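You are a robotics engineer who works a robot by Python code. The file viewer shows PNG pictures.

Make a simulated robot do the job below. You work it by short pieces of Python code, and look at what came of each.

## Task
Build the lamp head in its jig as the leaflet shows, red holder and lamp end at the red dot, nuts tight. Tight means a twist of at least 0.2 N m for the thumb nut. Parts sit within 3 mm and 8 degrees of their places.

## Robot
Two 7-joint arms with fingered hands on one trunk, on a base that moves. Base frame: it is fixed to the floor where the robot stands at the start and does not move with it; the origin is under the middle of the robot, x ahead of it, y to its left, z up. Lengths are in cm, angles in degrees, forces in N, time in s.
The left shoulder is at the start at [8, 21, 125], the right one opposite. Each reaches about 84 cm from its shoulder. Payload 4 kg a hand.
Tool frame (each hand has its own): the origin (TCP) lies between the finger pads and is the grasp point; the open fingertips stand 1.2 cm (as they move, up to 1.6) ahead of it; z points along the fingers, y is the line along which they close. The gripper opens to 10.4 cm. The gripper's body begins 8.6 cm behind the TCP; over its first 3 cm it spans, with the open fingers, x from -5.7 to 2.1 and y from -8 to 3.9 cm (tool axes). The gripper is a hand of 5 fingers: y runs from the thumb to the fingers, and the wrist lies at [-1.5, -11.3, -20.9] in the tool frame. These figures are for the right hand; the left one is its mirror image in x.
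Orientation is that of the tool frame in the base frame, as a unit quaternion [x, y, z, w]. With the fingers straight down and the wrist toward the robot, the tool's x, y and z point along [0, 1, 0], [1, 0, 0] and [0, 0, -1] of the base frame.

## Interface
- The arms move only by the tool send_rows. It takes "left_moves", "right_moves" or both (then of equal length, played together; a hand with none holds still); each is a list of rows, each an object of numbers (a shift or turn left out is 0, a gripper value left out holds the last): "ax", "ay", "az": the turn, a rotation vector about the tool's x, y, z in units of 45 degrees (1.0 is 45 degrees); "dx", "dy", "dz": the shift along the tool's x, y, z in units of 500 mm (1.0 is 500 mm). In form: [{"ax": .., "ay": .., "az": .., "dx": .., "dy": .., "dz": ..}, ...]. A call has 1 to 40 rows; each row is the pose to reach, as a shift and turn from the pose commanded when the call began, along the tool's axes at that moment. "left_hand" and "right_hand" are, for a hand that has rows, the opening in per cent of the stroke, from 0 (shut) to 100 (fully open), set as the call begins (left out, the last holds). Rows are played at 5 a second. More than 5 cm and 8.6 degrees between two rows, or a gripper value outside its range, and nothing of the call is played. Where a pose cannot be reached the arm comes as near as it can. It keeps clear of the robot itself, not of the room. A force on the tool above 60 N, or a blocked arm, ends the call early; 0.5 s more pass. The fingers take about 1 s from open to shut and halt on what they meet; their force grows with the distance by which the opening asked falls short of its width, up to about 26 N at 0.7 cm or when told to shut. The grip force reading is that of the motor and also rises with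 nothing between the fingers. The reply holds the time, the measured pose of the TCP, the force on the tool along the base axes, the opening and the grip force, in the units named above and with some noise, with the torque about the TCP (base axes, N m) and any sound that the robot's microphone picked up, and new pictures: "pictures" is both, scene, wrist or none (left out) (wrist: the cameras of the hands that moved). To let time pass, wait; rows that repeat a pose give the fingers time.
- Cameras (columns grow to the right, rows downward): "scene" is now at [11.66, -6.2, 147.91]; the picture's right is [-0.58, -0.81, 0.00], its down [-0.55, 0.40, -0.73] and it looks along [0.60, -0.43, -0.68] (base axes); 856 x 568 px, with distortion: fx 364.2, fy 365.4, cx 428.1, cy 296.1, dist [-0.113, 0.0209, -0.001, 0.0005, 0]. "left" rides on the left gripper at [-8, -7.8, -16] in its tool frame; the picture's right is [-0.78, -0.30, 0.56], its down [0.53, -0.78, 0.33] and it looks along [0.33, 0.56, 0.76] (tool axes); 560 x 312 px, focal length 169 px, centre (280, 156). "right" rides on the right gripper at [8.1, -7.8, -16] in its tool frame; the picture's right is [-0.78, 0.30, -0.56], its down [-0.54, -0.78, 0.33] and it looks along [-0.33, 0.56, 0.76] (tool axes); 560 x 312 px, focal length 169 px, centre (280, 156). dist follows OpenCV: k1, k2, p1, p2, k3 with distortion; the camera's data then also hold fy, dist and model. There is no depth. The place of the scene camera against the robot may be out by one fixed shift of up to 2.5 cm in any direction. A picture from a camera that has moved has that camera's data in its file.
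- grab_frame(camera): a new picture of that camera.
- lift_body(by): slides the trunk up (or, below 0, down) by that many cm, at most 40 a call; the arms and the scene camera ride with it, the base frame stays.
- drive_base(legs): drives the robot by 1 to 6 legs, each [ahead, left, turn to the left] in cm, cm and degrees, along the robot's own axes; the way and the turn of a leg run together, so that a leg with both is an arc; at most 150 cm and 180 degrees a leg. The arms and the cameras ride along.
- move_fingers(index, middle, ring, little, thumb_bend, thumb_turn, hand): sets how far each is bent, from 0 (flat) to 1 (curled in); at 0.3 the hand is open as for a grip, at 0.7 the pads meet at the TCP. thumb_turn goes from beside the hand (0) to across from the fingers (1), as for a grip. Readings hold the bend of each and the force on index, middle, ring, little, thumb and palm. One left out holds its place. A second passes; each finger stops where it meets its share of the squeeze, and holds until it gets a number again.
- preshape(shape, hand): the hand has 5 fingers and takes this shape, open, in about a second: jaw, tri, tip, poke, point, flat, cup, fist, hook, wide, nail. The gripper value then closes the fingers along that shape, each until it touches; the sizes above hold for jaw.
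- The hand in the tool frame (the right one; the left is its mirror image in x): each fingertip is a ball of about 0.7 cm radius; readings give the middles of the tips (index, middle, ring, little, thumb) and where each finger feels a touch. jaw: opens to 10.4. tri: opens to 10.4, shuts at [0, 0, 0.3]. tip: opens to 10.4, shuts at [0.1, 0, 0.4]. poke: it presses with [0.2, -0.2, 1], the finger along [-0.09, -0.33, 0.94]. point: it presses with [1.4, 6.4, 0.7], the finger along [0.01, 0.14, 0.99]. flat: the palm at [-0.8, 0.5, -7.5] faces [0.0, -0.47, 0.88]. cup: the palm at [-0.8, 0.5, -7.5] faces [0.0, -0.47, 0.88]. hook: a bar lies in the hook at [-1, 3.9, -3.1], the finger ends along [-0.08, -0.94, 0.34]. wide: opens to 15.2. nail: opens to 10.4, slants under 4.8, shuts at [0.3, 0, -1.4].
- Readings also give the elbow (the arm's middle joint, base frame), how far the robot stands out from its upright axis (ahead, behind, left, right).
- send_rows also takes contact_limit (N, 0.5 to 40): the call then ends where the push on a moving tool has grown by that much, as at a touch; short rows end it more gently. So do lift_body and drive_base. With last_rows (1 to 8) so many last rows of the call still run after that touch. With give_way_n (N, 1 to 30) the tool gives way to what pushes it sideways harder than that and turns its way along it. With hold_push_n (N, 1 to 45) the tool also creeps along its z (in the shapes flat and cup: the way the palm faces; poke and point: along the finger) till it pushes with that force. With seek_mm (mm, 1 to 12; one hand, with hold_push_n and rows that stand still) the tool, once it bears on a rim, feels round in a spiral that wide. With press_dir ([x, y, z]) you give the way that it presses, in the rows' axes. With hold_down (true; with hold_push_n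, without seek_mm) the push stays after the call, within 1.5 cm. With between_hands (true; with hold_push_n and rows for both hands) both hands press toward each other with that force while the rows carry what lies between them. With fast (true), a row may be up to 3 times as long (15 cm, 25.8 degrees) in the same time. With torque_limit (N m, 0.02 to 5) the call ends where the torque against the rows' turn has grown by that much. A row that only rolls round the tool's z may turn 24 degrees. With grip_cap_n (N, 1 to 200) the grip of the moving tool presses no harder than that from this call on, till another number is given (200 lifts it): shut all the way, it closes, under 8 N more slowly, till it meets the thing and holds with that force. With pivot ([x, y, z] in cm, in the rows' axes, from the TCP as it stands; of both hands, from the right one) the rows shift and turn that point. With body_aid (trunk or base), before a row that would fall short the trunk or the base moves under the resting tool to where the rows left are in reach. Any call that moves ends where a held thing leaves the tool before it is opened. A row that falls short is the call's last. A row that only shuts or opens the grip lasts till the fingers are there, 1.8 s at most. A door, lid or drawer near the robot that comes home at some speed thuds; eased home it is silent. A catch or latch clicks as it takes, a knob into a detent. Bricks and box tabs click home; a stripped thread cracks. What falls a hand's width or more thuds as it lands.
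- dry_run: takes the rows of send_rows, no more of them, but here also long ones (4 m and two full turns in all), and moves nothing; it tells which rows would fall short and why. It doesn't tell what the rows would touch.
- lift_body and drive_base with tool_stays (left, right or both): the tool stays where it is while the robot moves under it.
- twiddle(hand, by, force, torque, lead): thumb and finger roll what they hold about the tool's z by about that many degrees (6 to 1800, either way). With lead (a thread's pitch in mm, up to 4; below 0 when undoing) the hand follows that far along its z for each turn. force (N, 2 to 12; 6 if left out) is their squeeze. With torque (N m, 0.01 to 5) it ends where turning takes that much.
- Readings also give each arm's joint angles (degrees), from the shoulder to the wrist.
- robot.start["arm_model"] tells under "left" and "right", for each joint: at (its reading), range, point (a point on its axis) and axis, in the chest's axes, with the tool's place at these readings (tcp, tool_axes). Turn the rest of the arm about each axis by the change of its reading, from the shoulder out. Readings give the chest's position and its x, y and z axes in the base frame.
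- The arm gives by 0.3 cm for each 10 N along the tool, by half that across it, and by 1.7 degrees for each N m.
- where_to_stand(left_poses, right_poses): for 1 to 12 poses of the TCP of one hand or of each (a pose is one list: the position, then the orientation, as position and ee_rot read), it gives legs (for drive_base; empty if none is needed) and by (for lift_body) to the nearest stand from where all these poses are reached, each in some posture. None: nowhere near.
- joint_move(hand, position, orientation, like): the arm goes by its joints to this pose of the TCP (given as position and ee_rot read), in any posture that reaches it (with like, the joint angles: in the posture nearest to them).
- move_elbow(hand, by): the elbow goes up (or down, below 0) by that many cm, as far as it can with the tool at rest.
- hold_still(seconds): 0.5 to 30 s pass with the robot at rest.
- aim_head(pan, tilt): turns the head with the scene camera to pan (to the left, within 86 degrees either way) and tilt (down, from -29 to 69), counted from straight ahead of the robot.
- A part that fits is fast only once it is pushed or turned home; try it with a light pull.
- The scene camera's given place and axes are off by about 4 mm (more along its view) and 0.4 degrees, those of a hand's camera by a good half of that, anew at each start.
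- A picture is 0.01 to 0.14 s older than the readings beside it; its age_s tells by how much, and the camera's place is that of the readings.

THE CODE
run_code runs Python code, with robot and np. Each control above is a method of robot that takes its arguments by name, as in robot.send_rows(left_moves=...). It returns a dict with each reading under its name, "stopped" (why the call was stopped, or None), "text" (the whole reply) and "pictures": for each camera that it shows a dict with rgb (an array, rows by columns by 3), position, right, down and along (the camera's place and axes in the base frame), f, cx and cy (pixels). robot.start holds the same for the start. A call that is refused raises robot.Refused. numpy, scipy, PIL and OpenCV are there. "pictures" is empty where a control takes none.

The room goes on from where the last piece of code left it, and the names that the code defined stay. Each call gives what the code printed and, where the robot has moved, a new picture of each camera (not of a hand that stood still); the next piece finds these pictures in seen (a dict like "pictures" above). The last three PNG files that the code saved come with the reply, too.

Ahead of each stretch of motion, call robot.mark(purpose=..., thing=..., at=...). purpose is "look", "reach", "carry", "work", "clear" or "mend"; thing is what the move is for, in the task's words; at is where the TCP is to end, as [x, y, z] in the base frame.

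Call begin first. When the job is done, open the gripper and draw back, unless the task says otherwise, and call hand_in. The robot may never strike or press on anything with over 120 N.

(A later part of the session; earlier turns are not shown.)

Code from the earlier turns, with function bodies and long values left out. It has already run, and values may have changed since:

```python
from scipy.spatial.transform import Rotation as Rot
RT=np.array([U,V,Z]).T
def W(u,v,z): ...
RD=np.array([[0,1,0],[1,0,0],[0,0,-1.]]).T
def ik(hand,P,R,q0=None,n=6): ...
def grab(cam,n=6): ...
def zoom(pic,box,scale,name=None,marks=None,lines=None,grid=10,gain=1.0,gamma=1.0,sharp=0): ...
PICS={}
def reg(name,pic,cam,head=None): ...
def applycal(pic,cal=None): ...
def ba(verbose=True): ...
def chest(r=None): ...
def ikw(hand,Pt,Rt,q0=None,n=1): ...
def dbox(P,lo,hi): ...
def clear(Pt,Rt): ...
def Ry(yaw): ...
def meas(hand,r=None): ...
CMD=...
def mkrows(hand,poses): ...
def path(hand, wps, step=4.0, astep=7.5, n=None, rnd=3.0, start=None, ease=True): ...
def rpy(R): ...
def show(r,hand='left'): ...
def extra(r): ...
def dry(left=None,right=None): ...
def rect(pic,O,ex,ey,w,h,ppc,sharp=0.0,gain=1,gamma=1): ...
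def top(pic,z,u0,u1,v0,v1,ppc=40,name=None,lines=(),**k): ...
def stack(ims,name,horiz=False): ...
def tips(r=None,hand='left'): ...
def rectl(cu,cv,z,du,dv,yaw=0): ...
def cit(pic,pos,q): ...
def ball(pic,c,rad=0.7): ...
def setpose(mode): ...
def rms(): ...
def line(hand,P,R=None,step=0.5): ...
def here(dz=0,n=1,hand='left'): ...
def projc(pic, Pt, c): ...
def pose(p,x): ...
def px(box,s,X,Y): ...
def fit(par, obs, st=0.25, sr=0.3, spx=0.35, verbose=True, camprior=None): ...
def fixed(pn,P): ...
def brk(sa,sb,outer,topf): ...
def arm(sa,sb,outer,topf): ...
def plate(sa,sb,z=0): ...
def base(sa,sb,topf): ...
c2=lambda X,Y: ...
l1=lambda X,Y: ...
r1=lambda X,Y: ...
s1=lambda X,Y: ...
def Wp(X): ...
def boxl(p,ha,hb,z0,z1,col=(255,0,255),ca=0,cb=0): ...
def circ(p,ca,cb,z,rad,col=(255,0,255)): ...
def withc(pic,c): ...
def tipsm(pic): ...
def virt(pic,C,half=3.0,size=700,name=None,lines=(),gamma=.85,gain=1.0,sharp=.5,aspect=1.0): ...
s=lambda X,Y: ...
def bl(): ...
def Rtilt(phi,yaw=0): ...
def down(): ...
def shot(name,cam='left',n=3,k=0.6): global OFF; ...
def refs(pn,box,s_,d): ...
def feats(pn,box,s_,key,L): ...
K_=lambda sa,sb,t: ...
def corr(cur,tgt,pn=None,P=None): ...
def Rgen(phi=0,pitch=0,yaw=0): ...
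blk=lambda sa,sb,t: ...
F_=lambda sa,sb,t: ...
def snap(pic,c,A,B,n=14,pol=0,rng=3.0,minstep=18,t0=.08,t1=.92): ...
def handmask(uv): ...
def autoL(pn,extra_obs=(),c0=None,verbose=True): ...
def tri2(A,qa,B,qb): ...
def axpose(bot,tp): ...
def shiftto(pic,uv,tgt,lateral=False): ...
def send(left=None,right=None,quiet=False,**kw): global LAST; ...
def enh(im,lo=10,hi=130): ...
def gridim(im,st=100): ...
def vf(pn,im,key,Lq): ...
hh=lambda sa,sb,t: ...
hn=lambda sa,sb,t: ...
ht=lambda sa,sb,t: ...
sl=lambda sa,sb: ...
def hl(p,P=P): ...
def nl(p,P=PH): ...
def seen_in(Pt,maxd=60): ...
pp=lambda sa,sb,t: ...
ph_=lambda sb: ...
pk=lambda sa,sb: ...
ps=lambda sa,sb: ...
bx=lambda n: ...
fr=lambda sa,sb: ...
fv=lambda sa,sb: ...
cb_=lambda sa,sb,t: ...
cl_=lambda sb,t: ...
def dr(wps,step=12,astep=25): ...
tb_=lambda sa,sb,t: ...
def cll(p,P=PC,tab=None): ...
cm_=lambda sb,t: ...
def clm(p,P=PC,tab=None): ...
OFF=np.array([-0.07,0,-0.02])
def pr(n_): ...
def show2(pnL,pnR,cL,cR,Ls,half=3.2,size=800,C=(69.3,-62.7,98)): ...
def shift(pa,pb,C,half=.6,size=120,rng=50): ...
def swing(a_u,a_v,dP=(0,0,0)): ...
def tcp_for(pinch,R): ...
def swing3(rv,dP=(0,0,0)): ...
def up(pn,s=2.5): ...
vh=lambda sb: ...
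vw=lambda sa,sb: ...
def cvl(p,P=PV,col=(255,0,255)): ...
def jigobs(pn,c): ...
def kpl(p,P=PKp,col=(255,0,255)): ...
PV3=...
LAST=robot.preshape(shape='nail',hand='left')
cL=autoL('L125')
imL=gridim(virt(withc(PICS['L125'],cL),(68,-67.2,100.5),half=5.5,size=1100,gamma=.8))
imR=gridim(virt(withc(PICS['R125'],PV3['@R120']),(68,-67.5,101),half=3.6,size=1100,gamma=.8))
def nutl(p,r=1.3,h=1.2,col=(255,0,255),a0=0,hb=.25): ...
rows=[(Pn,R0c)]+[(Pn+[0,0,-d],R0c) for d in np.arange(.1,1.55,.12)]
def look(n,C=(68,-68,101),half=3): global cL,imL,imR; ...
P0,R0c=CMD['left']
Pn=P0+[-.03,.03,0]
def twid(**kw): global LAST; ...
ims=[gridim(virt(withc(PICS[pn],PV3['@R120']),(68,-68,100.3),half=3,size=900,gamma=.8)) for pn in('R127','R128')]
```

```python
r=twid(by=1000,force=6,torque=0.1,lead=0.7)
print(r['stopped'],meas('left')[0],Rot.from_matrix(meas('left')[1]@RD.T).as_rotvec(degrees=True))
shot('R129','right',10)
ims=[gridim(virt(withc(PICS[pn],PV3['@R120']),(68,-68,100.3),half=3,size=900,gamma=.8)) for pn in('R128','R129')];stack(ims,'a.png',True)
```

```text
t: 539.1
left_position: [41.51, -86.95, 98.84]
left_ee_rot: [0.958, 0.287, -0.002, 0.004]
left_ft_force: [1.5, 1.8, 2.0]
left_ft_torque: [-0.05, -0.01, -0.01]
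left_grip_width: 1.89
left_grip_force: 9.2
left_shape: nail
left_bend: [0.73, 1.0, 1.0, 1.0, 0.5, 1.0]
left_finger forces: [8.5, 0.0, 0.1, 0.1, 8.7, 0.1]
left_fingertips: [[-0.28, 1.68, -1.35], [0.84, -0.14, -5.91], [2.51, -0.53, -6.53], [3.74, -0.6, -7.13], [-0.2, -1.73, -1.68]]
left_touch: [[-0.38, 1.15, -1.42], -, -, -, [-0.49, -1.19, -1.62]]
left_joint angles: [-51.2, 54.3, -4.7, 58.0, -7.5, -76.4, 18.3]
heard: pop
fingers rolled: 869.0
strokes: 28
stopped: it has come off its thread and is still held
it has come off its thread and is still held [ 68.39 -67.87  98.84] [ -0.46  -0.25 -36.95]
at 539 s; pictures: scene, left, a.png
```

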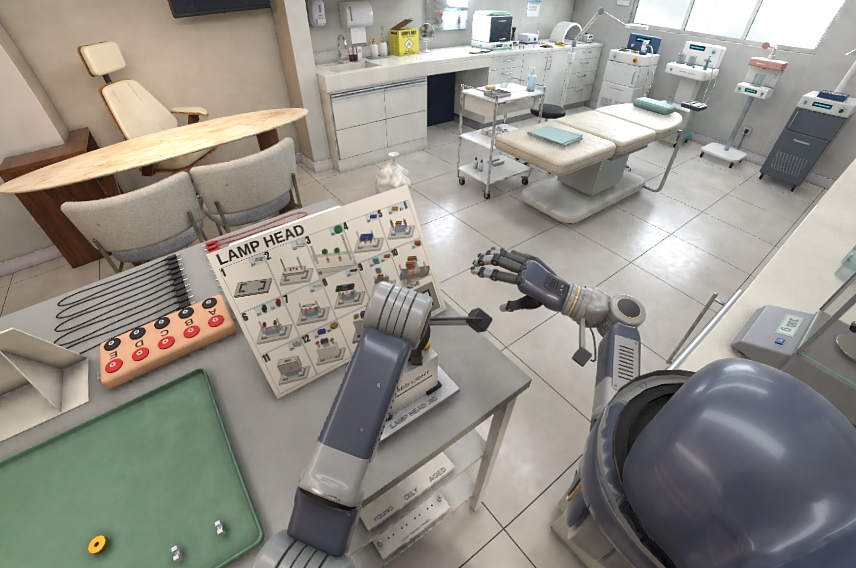

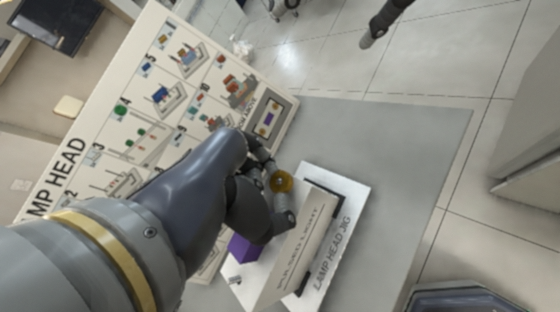

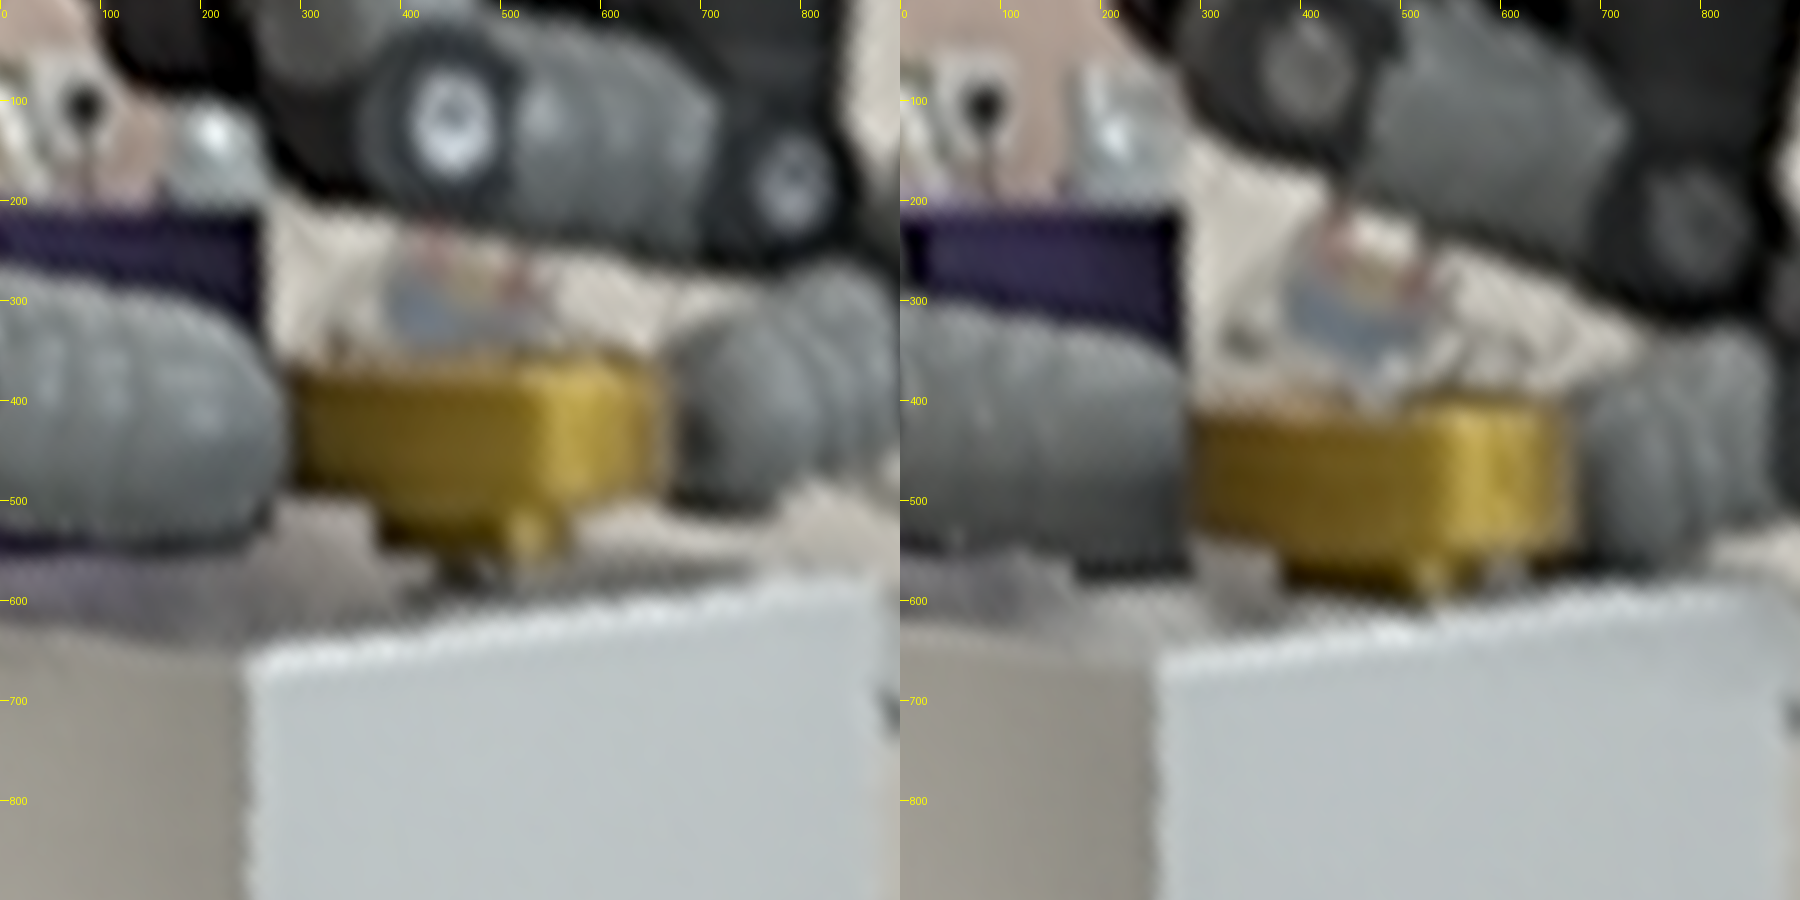

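```python
Pm,Rm=meas('left');CMD['left']=(Pm-OFF,Rm)
print(r['text'])
shot('L129','left',8,k=0);shot('S129','scene',6)
ims=[gridim(virt(withc(PICS[pn],PV3['@R120']),(68,-64.5,100.3),half=6.5,size=900,gamma=.7)) for pn in('R127','R129')];stack(ims,'a.png',True)
gridim(virt(PICS['L129'],(68,-64,99.5),half=8,size=1100,gamma=.7)).save('b.png')
```

```text
t: 539.1
left_position: [41.51, -86.95, 98.84]
left_ee_rot: [0.958, 0.287, -0.002, 0.004]
left_ft_force: [1.5, 1.8, 2.0]
left_ft_torque: [-0.05, -0.01, -0.01]
left_grip_width: 1.89
left_grip_force: 9.2
left_shape: nail
left_bend: [0.73, 1.0, 1.0, 1.0, 0.5, 1.0]
left_finger forces: [8.5, 0.0, 0.1, 0.1, 8.7, 0.1]
left_fingertips: [[-0.28, 1.68, -1.35], [0.84, -0.14, -5.91], [2.51, -0.53, -6.53], [3.74, -0.6, -7.13], [-0.2, -1.73, -1.68]]
left_touch: [[-0.38, 1.15, -1.42], -, -, -, [-0.49, -1.19, -1.62]]
left_joint angles: [-51.2, 54.3, -4.7, 58.0, -7.5, -76.4, 18.3]
left_elbow: [29.93, -49.89, 106.51]
right_position: [36.54, -104.24, 103.24]
right_ee_rot: [0.522, 0.689, 0.306, 0.399]
right_ft_force: [0.5, 0.0, 0.1]
right_ft_torque: [-0.01, 0.04, -0.01]
right_grip_width: 10.35
right_grip_force: 0.0
right_shape: jaw
right_bend: [0.3, 0.3, 0.3, 0.3, 0.3, 0.97]
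right_finger forces: [0.0, 0.0, 0.0, 0.1, 0.0, 0.1]
right_fingertips: [[0.58, 5.71, 0.29], [-1.15, 5.9, 0.4], [-2.77, 5.9, -0.04], [-4.29, 5.7, -1.94], [-0.01, -5.92, 0.22]]
right_joint angles: [77.3, 28.7, -22.7, 71.4, 106.4, -84.7, -95.9]
right_elbow: [5.39, -79.94, 98.72]
trunk travel left (down, up): [-63.2, 20.8]
robot x, y, heading: [7.88, -45.44, -20.5]
stands out: [52.0, 27.0, 29.9, 62.9]
chest position: [7.64, -45.4, 125.67]
chest axes: [[0.9378, -0.347, -0.002], [0.3471, 0.9378, 0.0017], [0.0013, -0.0023, 1.0]]
head pan, tilt: [-35.6, 42.7]
heard: pop
fingers rolled: 869.0
strokes: 28
stopped: it has come off its thread and is still held
L129 cmd [ 68.41 -67.91  98.96] reading-cmd [-0.02  0.04 -0.12] cam-cmd [ 0.12 -0.07 -0.27] OFF [-0.02  0.04 -0.12]
at 539 s; pictures: a.png, b.png
```

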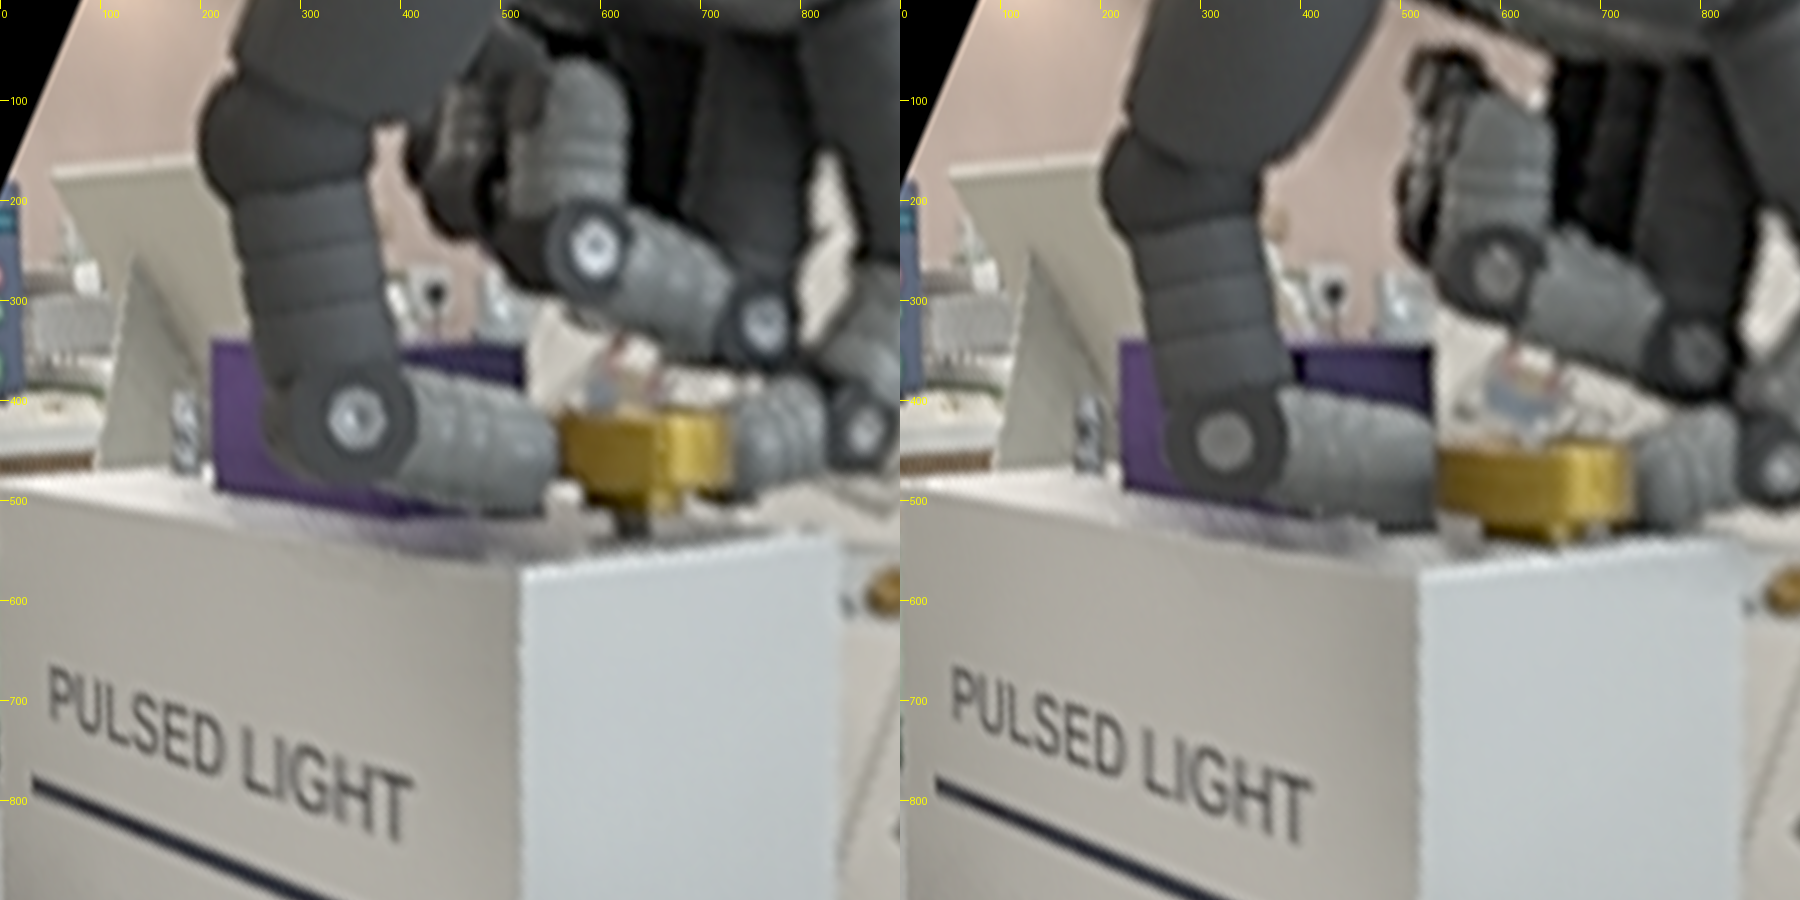

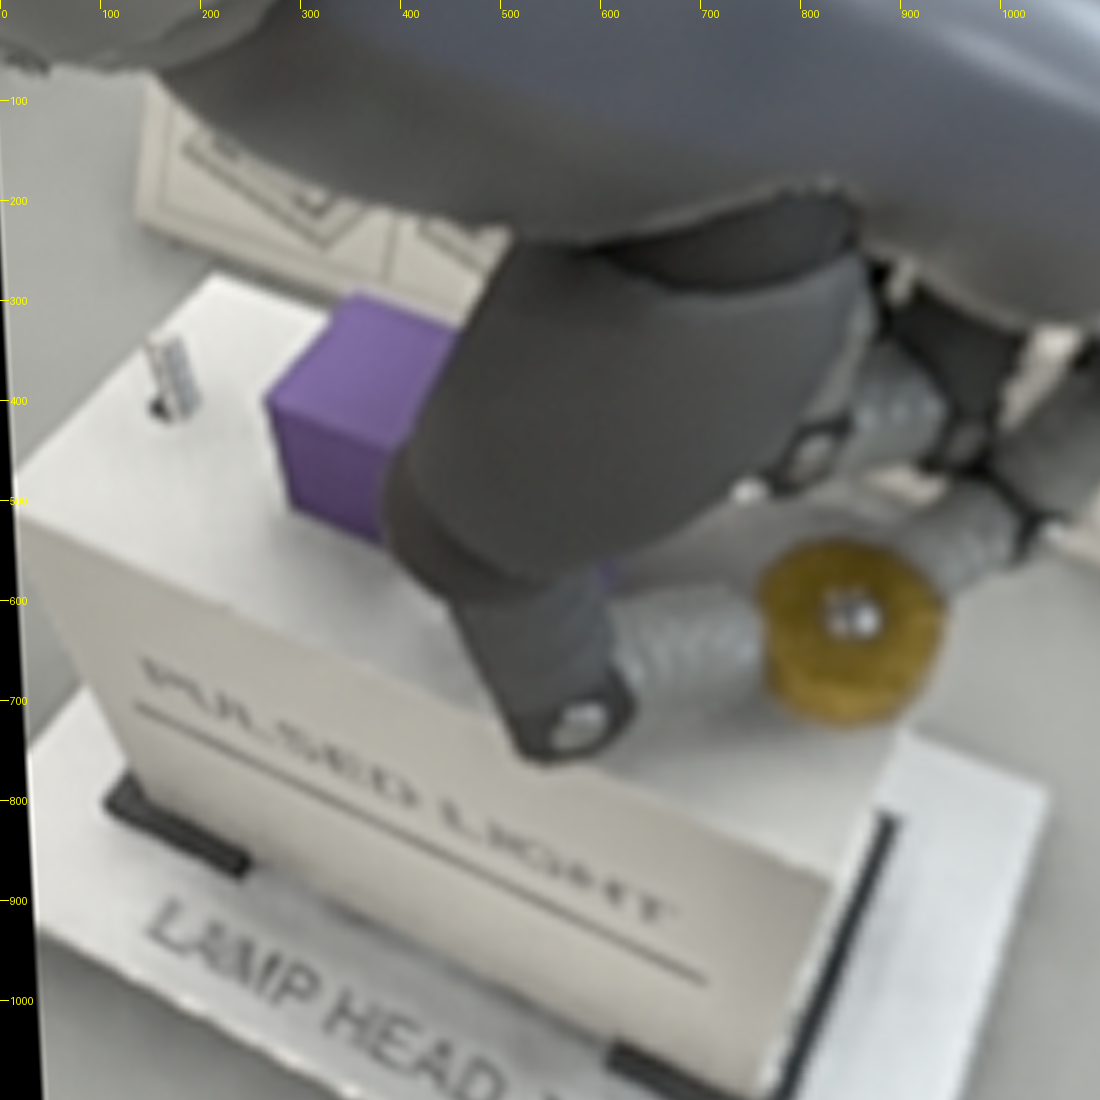

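```python
robot.mark(purpose='mend',thing='thumb nut',at=[float(x) for x in W(*(CMD['left'][0]+[0,0,.3]))])
P0,R0c=CMD['left']
r=send(left=[(P0+[0,0,d],R0c) for d in (.08,.16,.24,.32,.4,.4,.4)],contact_limit=6)
print(r['text'][:600])
shot('R130','right',10)
ims=[gridim(virt(withc(PICS[pn],PV3['@R120']),(68,-68,100.3),half=3,size=900,gamma=.8)) for pn in('R129','R130')];stack(ims,'a.png',True)
```

```text
left t 541.0 stop: None | P [ 68.62 -67.95  98.96] rot [ -0.23  -0.12 -36.84] dCmd [ 0.22 -0.05 -0.4 ] F [ 0.9   0.75 -2.1 ] Tq [0.01 0.03 0.02] w 1.81 gf 6.0 ff [4.5, 0.0, 0.0, 0.0, 4.0, 0.1]
   > left_mean force: [0.9, -0.04, -2.45]
   > left_touch: [[-0.31, 1.07, -1.27], -, -, -, [-0.46, -1.29, -1.52]]
   > right_mean force: [-0.13, -0.11, 0.12]
   > left joints allow a turn about the tool's z of: [80.0, -60.0]
t: 541.0
left_position: [41.7, -87.11, 98.96]
left_ee_rot: [0.958, 0.288, -0.001, 0.002]
left_ft_force: [1.1, 0.4, -2.1]
left_mean force: [0.9, -0.04, -2.45]
left_ft_torque: [0.02, 0.03, 0.02]
left_grip_width: 1.81
left_grip_force: 6.0
left_shape: nail
left_bend: [0.72, 0.99, 1.0, 1.0, 0.5, 1.0]
left_finger forces: [4.5, 0.0, 0.0, 0.0, 4.0, 0.1]
left_fingertips: [[-0.27, 1.71, -1.32], [0.79, -0.27, -5.62], [2.54, -0.56, -6.28], [3.75, -0.56, -6.81], [-0.27, -1.81, -1.55]]
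left_touch: [[-0.31, 1.07, -1.27], -, -, -, [-0.46, -1.29, -1.52]]
left_joint angles: [-51.2, 54.5, -4.7, 58.1, -7.5, -76.9
at 541 s; pictures: scene, a.png
```

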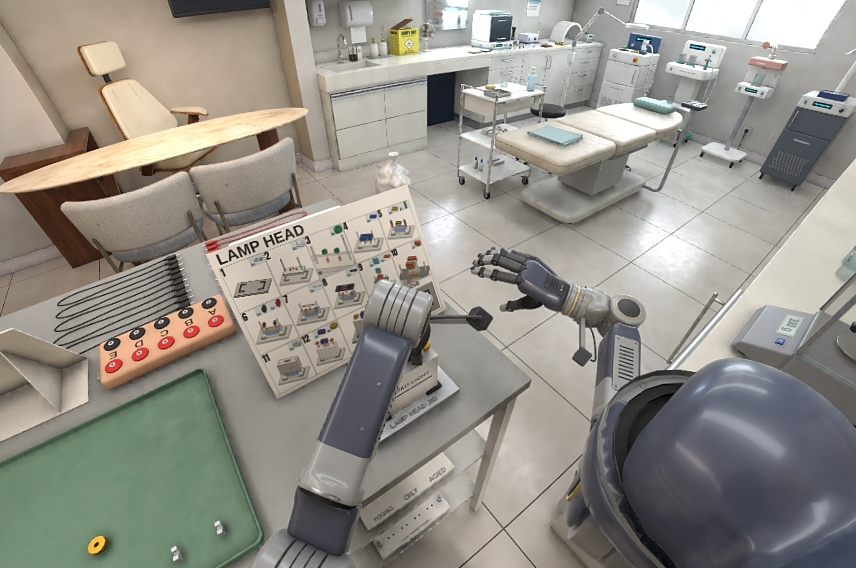

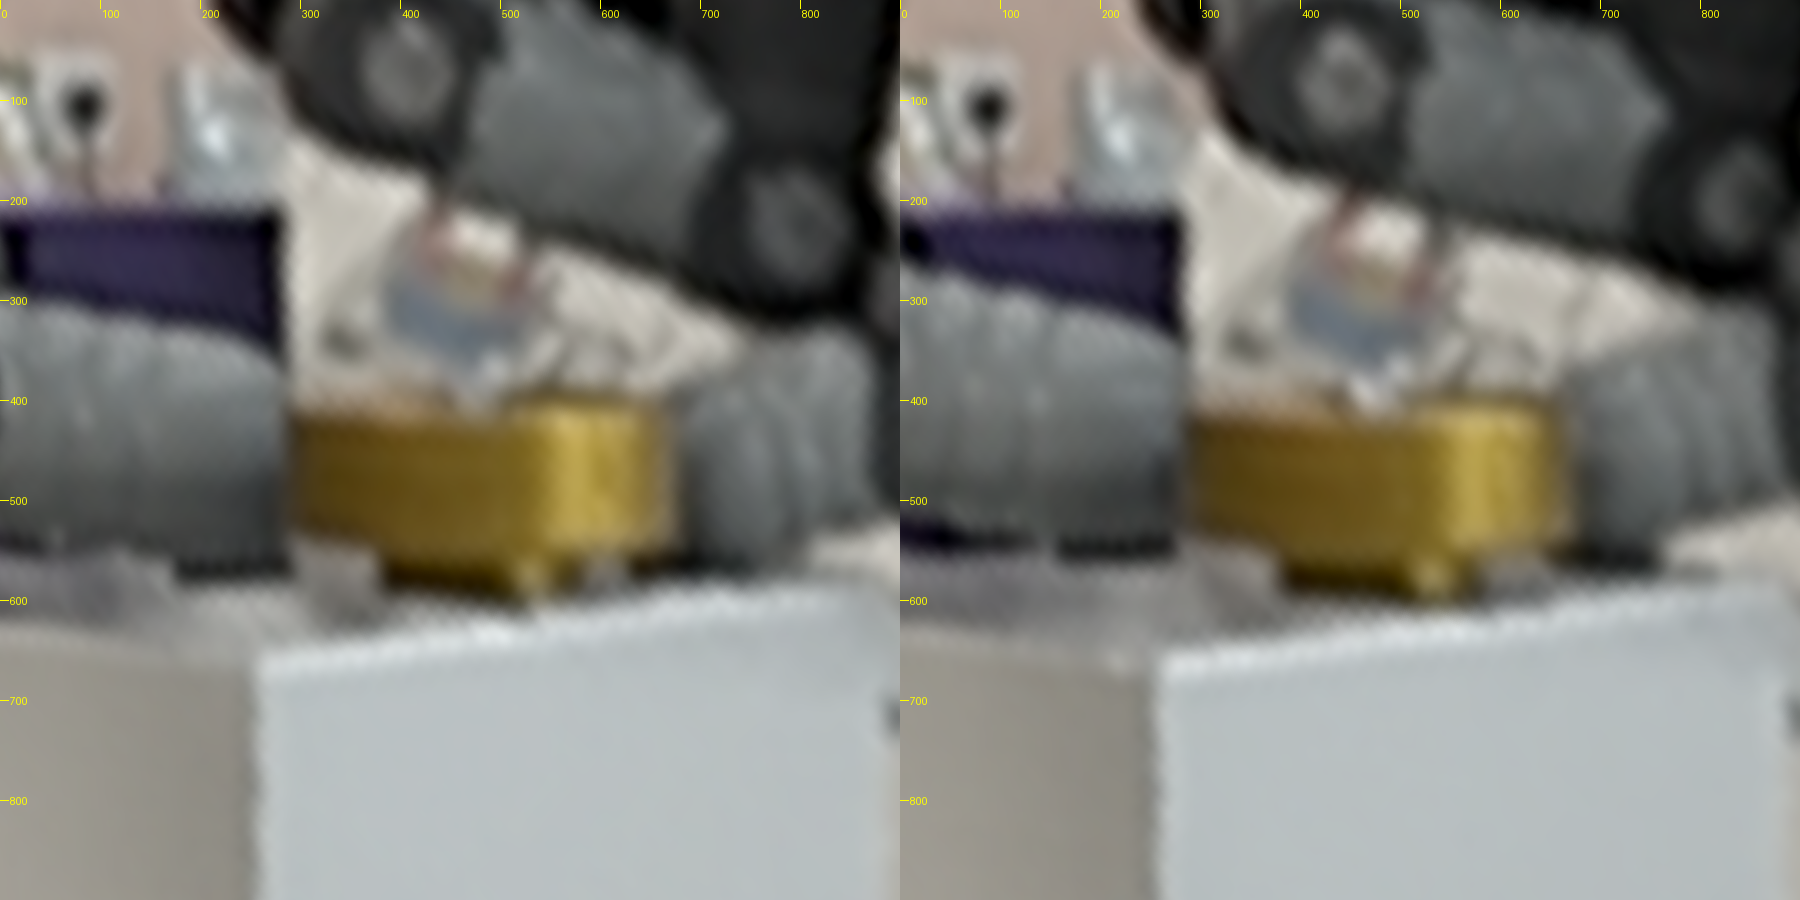

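```python
AX=np.array([-0.28,-0.05,0.])
def about(P,R,ang,dz=0):  # clockwise from above for ang>0, about the nut's axis
    dR=Rot.from_euler('z',-ang,degrees=True).as_matrix();piv=P+R@AX
    return piv+dR@(P-piv)+np.array([0,0,dz]),dR@R
P0,R0c=CMD['left']
robot.mark(purpose='work',thing='thumb nut',at=[float(x) for x in W(*(P0+[0,0,-.18]))])
r=send(left=[about(P0,R0c,0,-.18)]*2+[about(P0,R0c,-a,-.18) for a in(4,12,20,27,31)],left_hand=32)
r=send(left=here(0,4),left_hand=0,grip_cap_n=22)
P0,R0c=CMD['left']
r=send(left=[about(P0,R0c,a) for a in np.arange(3,40,3.0)],torque_limit=0.27)
print(r['text'][:330])
shot('R131','right',10)
ims=[gridim(virt(withc(PICS[pn],PV3['@R120']),(68,-66.5,100.3),half=4.5,size=900,gamma=.8)) for pn in('R130','R131')];stack(ims,'a.png',True)
```

```text
left t 543.0 stop: None | P [ 68.43 -67.83  99.1 ] rot [-0.1  -0.35 -6.19] dCmd [ 0.15 -0.01 -0.08] F [-0.38  0.18  0.1 ] Tq [ 0.05 -0.04  0.01] w 3.35 gf 0.0 ff [0.0, 0.1, 0.9, 0.0, 0.0, 0.1]
   > left_touch: [-, -, [2.74, 0.72, -3.11], -, -]
   > left joints allow a turn about the tool's z of: [110.0, -30.0]
left t 545.2 stop: None | P [ 68.24 -67.6   99.04] rot [-0.04 -0.25 -6.13] dCmd [-0.03  0.22 -0.14] F [-2.09  5.84  0.7 ] Tq [-0.12 -0.06  0.  ] w 1.43 gf 21.6 ff [17.9, 0.1, 0.0, 0.1, 21.0, 0.0]
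   > left_mean force: [0.43, 2.43, 0.29]
   > left_touch: [[-0.53, 0.86, -1.45], -, -, -, [-0.4, -1.21, -1.47]]
   > right_mean force: [-0.07, 0.13, 0.13]
   > left joints allow a turn about the tool's z of: [110.0, -30.0]
left t 548.6 stop: stopped in row 13 (left hand): the torque grew by the amount asked; the commanded pose is now the measured one | P [ 68.98 -67.48  99.03] rot [  0.26  -0.04 -40.17] dCmd [0. 0. 0.] F [ 2.42  3.63 -0.9 ] Tq [ 0.06 -0.01  0.39] w 0.51 gf 21.6 ff [18.3, 0.0, 0.0, 0.0, 31.5, 0.0]
   > left_touch: [[-0.68, 0.49, -1.41], -, -, -, [-0.51, -1.28, -1.41]]
   > left joints allow a turn about the tool's z of: [70.0, -70.0]
   > stopped in row 13 (left hand): the torque grew by the amount asked; the commanded pose is now the measured one
t: 548.6
left_position: [42.2, -86.78, 99.03]
left_ee_rot: [0.966, 0.26, 0.002, -0.001]
left_ft_force: [3.5, 2.6, -0.9]
left_ft_torque: [0.05, -0.03, 0.39]
left_grip_width: 0.51
left_grip_force: 21.6
left_shape: nail
left_bend: [0.76, 1.0, 1.0, 1.0, 0.5, 1.0]
left_finger forces: [18.3, 0.0, 0.0, 0.0, 31.5, 0.0]
left_fingertips:
at 554 s; pictures: scene, left, a.png
```

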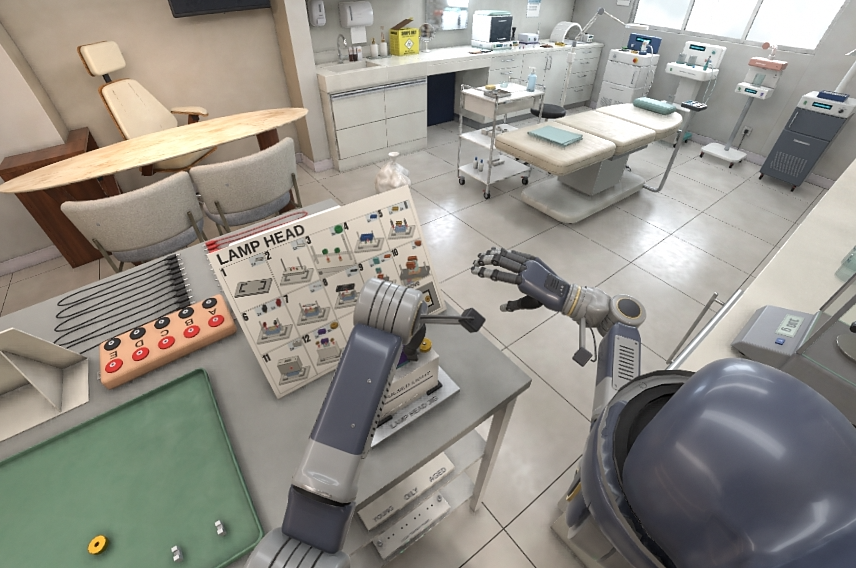

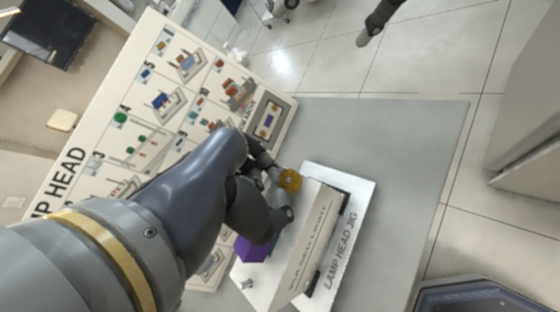

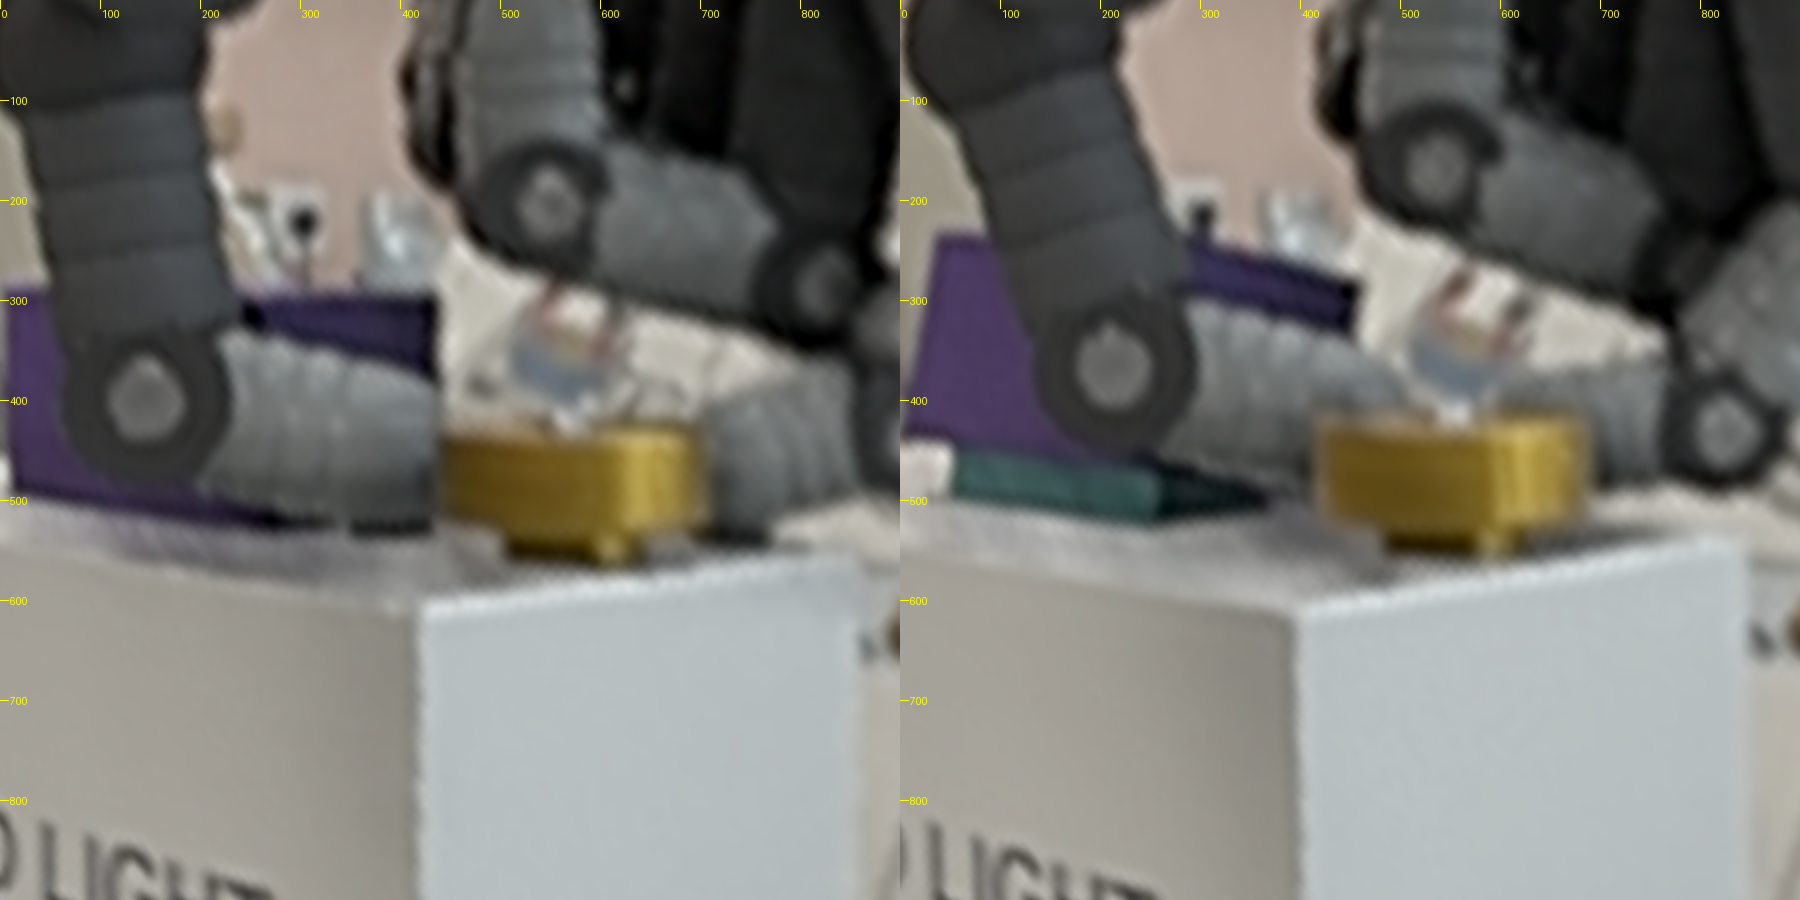

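```python
r=robot.hold_still(seconds=0.5);LAST=r
print(r['text'][:700]);print(meas('left')[0],CMD['left'][0],Rot.from_matrix(meas('left')[1]@RD.T).as_rotvec(degrees=True),RT.T@np.array(r['left_mean force']))
print(tips()[[0,4]])
shot('L132','left',8,k=0);shot('R132','right',10);shot('S132','scene',6)
gridim(virt(withc(PICS['R132'],PV3['@R120']),(68,-64.5,98.5),half=8,size=1100,gamma=.7)).save('a.png')
gridim(virt(PICS['L132'],(68,-65,99.5),half=8,size=1100,gamma=.7)).save('b.png')
gridim(virt(PICS['S132'],(68,-64,98),half=10,size=900,gamma=.7)).save('c.png')
```

```text
t: 554.7
left_position: [42.24, -86.76, 99.02]
left_ee_rot: [0.966, 0.259, 0.002, 0.0]
left_ft_force: [4.0, 3.5, 0.4]
left_mean force: [4.18, 3.03, 0.33]
left_ft_torque: [0.0, 0.04, 0.27]
left_grip_width: 0.41
left_grip_force: 22.3
left_shape: nail
left_bend: [0.76, 1.0, 1.0, 1.0, 0.5, 1.0]
left_finger forces: [17.9, 0.1, 0.0, 0.0, 27.6, 0.1]
left_fingertips: [[-0.31, 0.66, -1.38], [0.76, -0.31, -5.82], [2.63, -0.4, -6.56], [3.67, -0.51, -7.08], [-0.33, -1.2, -1.64]]
left_touch: [[-0.65, 0.46, -1.39], -, -, -, [-0.62, -1.23, -1.52]]
left_joint angles: [-49.9, 54.5, -4.6, 58.3, -5.1, -76.5, 13.7]
left_elbow: [30.85, -50.19, 106.89]
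right_position: [36.5, -104.31, 103.41]
right_ee_rot: [0.523,
[ 69.01 -67.44  99.02] [ 68.98 -67.48  99.03] [  0.19  -0.13 -40.28] [2.91 4.26 0.33]
[[ 69.31 -68.11 100.4 ]
 [ 67.88 -66.92 100.66]]
L132 cmd [ 68.98 -67.48  99.03] reading-cmd [ 0.03  0.03 -0.01] cam-cmd [ 0.1  -0.08  0.07] OFF [-0.02  0.04 -0.12]
at 555 s; pictures: scene, a.png, b.png, c.png
```

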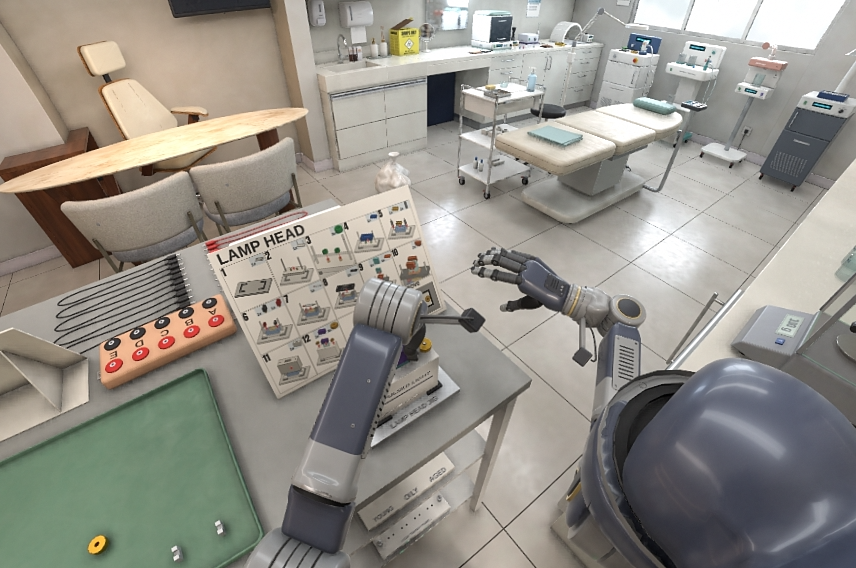

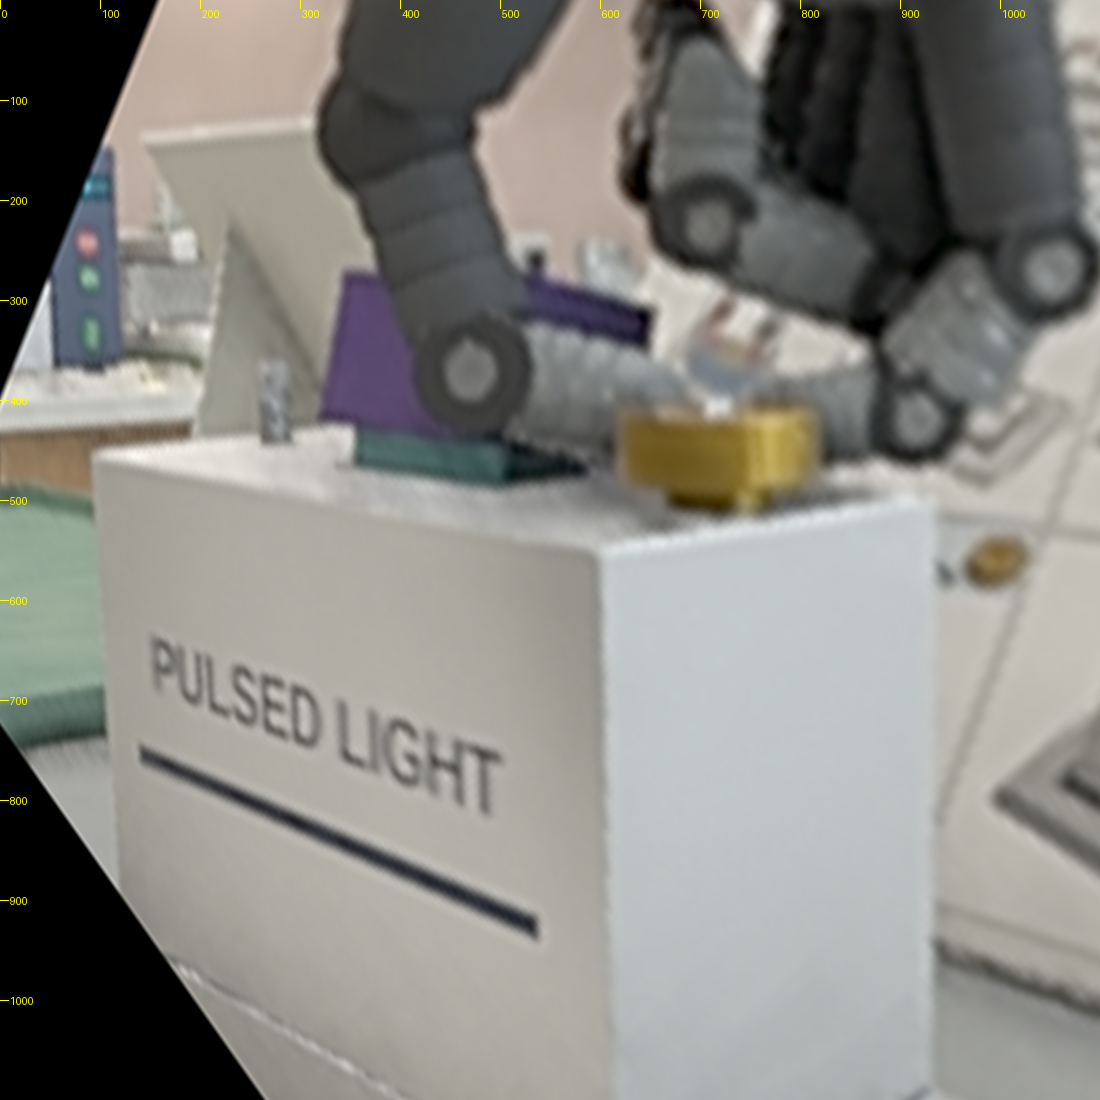

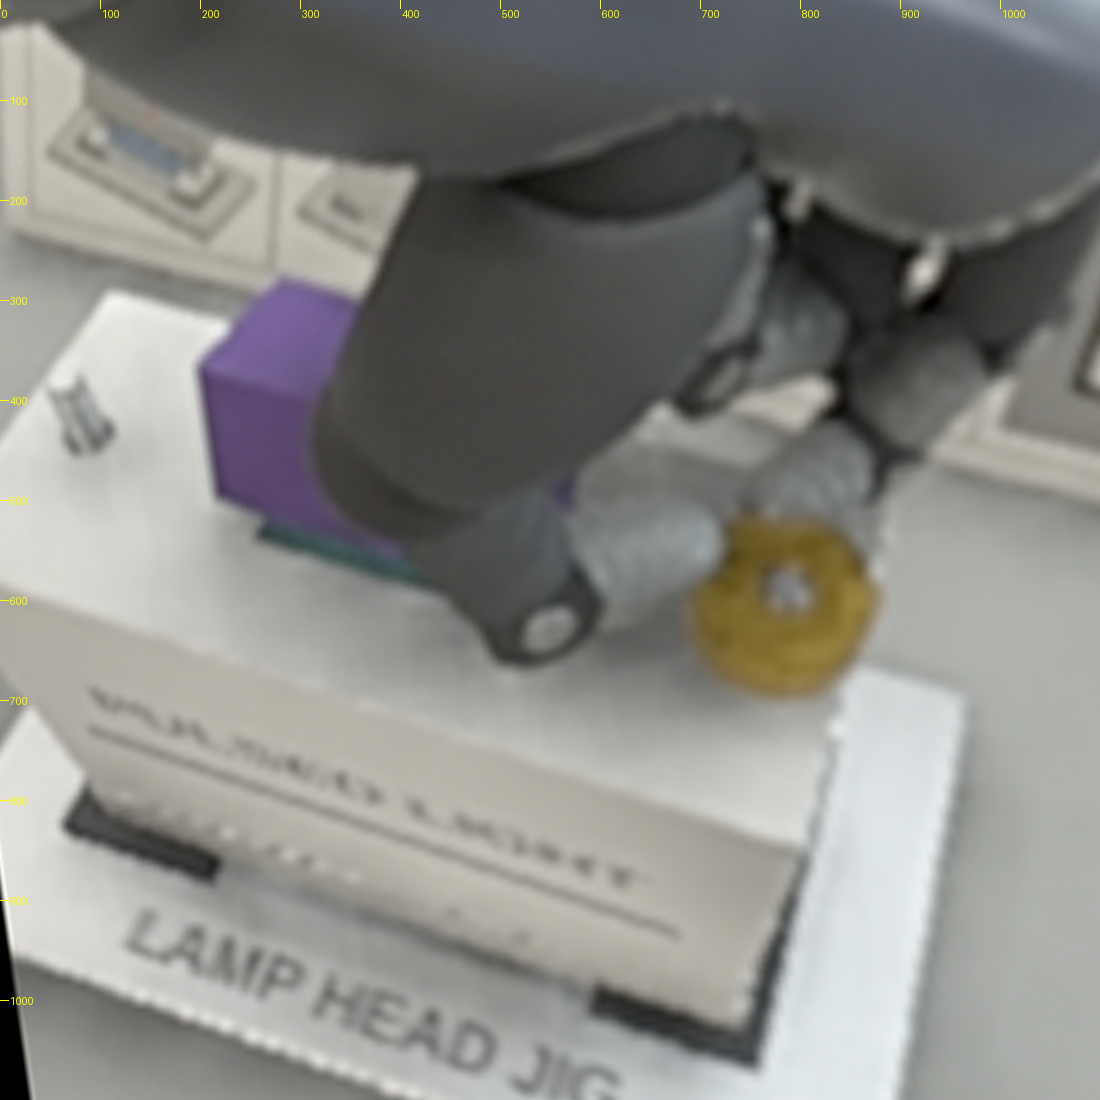

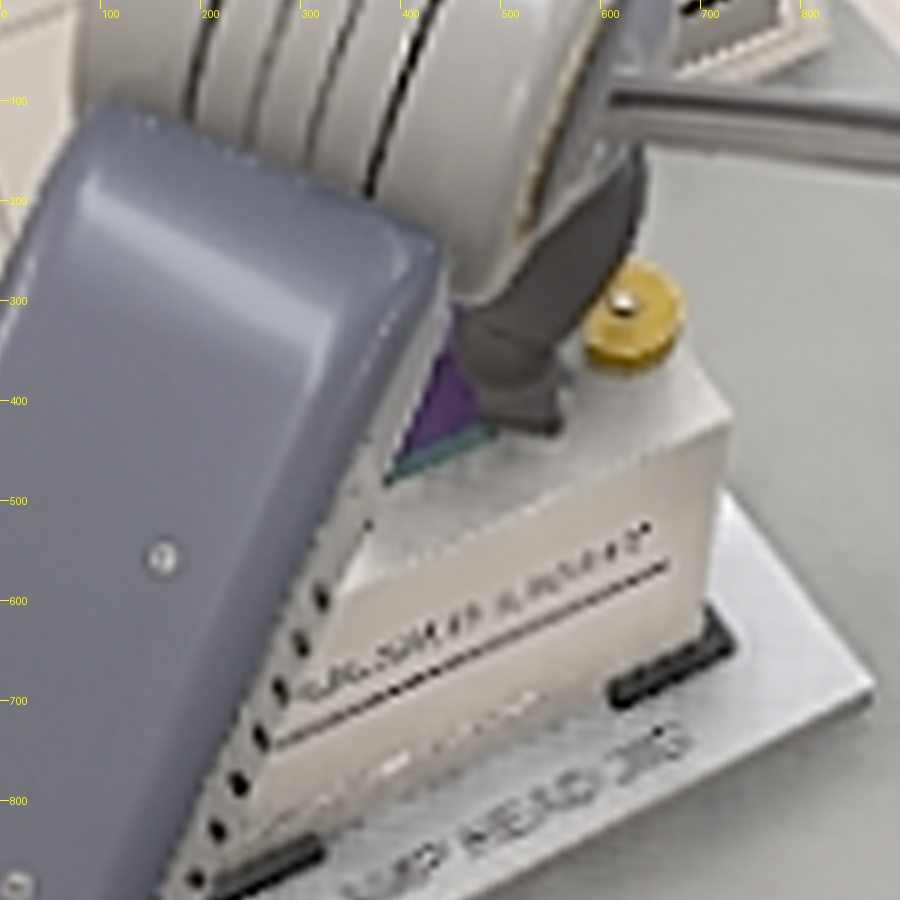

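```python
Pc,Rc_=about(P0,R0c,12)
robot.mark(purpose='mend',thing='cap',at=[float(x) for x in W(*(Pc+[0,0,4]))])
rows=here(0,2)+path('left',[(Pc,Rc_)],n=4,ease=False)+[(Pc+[0,0,d],Rc_) for d in(.6,1.6,2.8,3.8,4.2)]
r=send(left=rows,left_hand=34)
shot('L133','left',8,k=1);shot('R133','right',10)
gridim(virt(withc(PICS['R133'],PV3['@R120']),(68,-64.5,98.5),half=8,size=1100,gamma=.7)).save('a.png')
gridim(virt(PICS['L133'],(68,-65,99.5),half=8,size=1100,gamma=.7)).save('b.png')
```

```text
left t 559.4 stop: None | P [ 68.18 -67.92 103.42] rot [ -0.68  -0.37 -18.6 ] dCmd [-0.16 -0.07  0.04] F [ 0.03 -0.09  0.2 ] Tq [ 0.02 -0.02  0.03] w 3.59 gf 0.0 ff [0.1, 0.1, 0.0, 0.0, 0.0, 0.1]
   > left joints allow a turn about the tool's z of: [100.0, -50.0]
L133 cmd [ 68.33 -67.85 103.38] reading-cmd [-0.16 -0.07  0.04] cam-cmd [-0.14 -0.16  0.02] OFF [-0.15 -0.12  0.03]
at 559 s; pictures: scene, left, a.png, b.png
```

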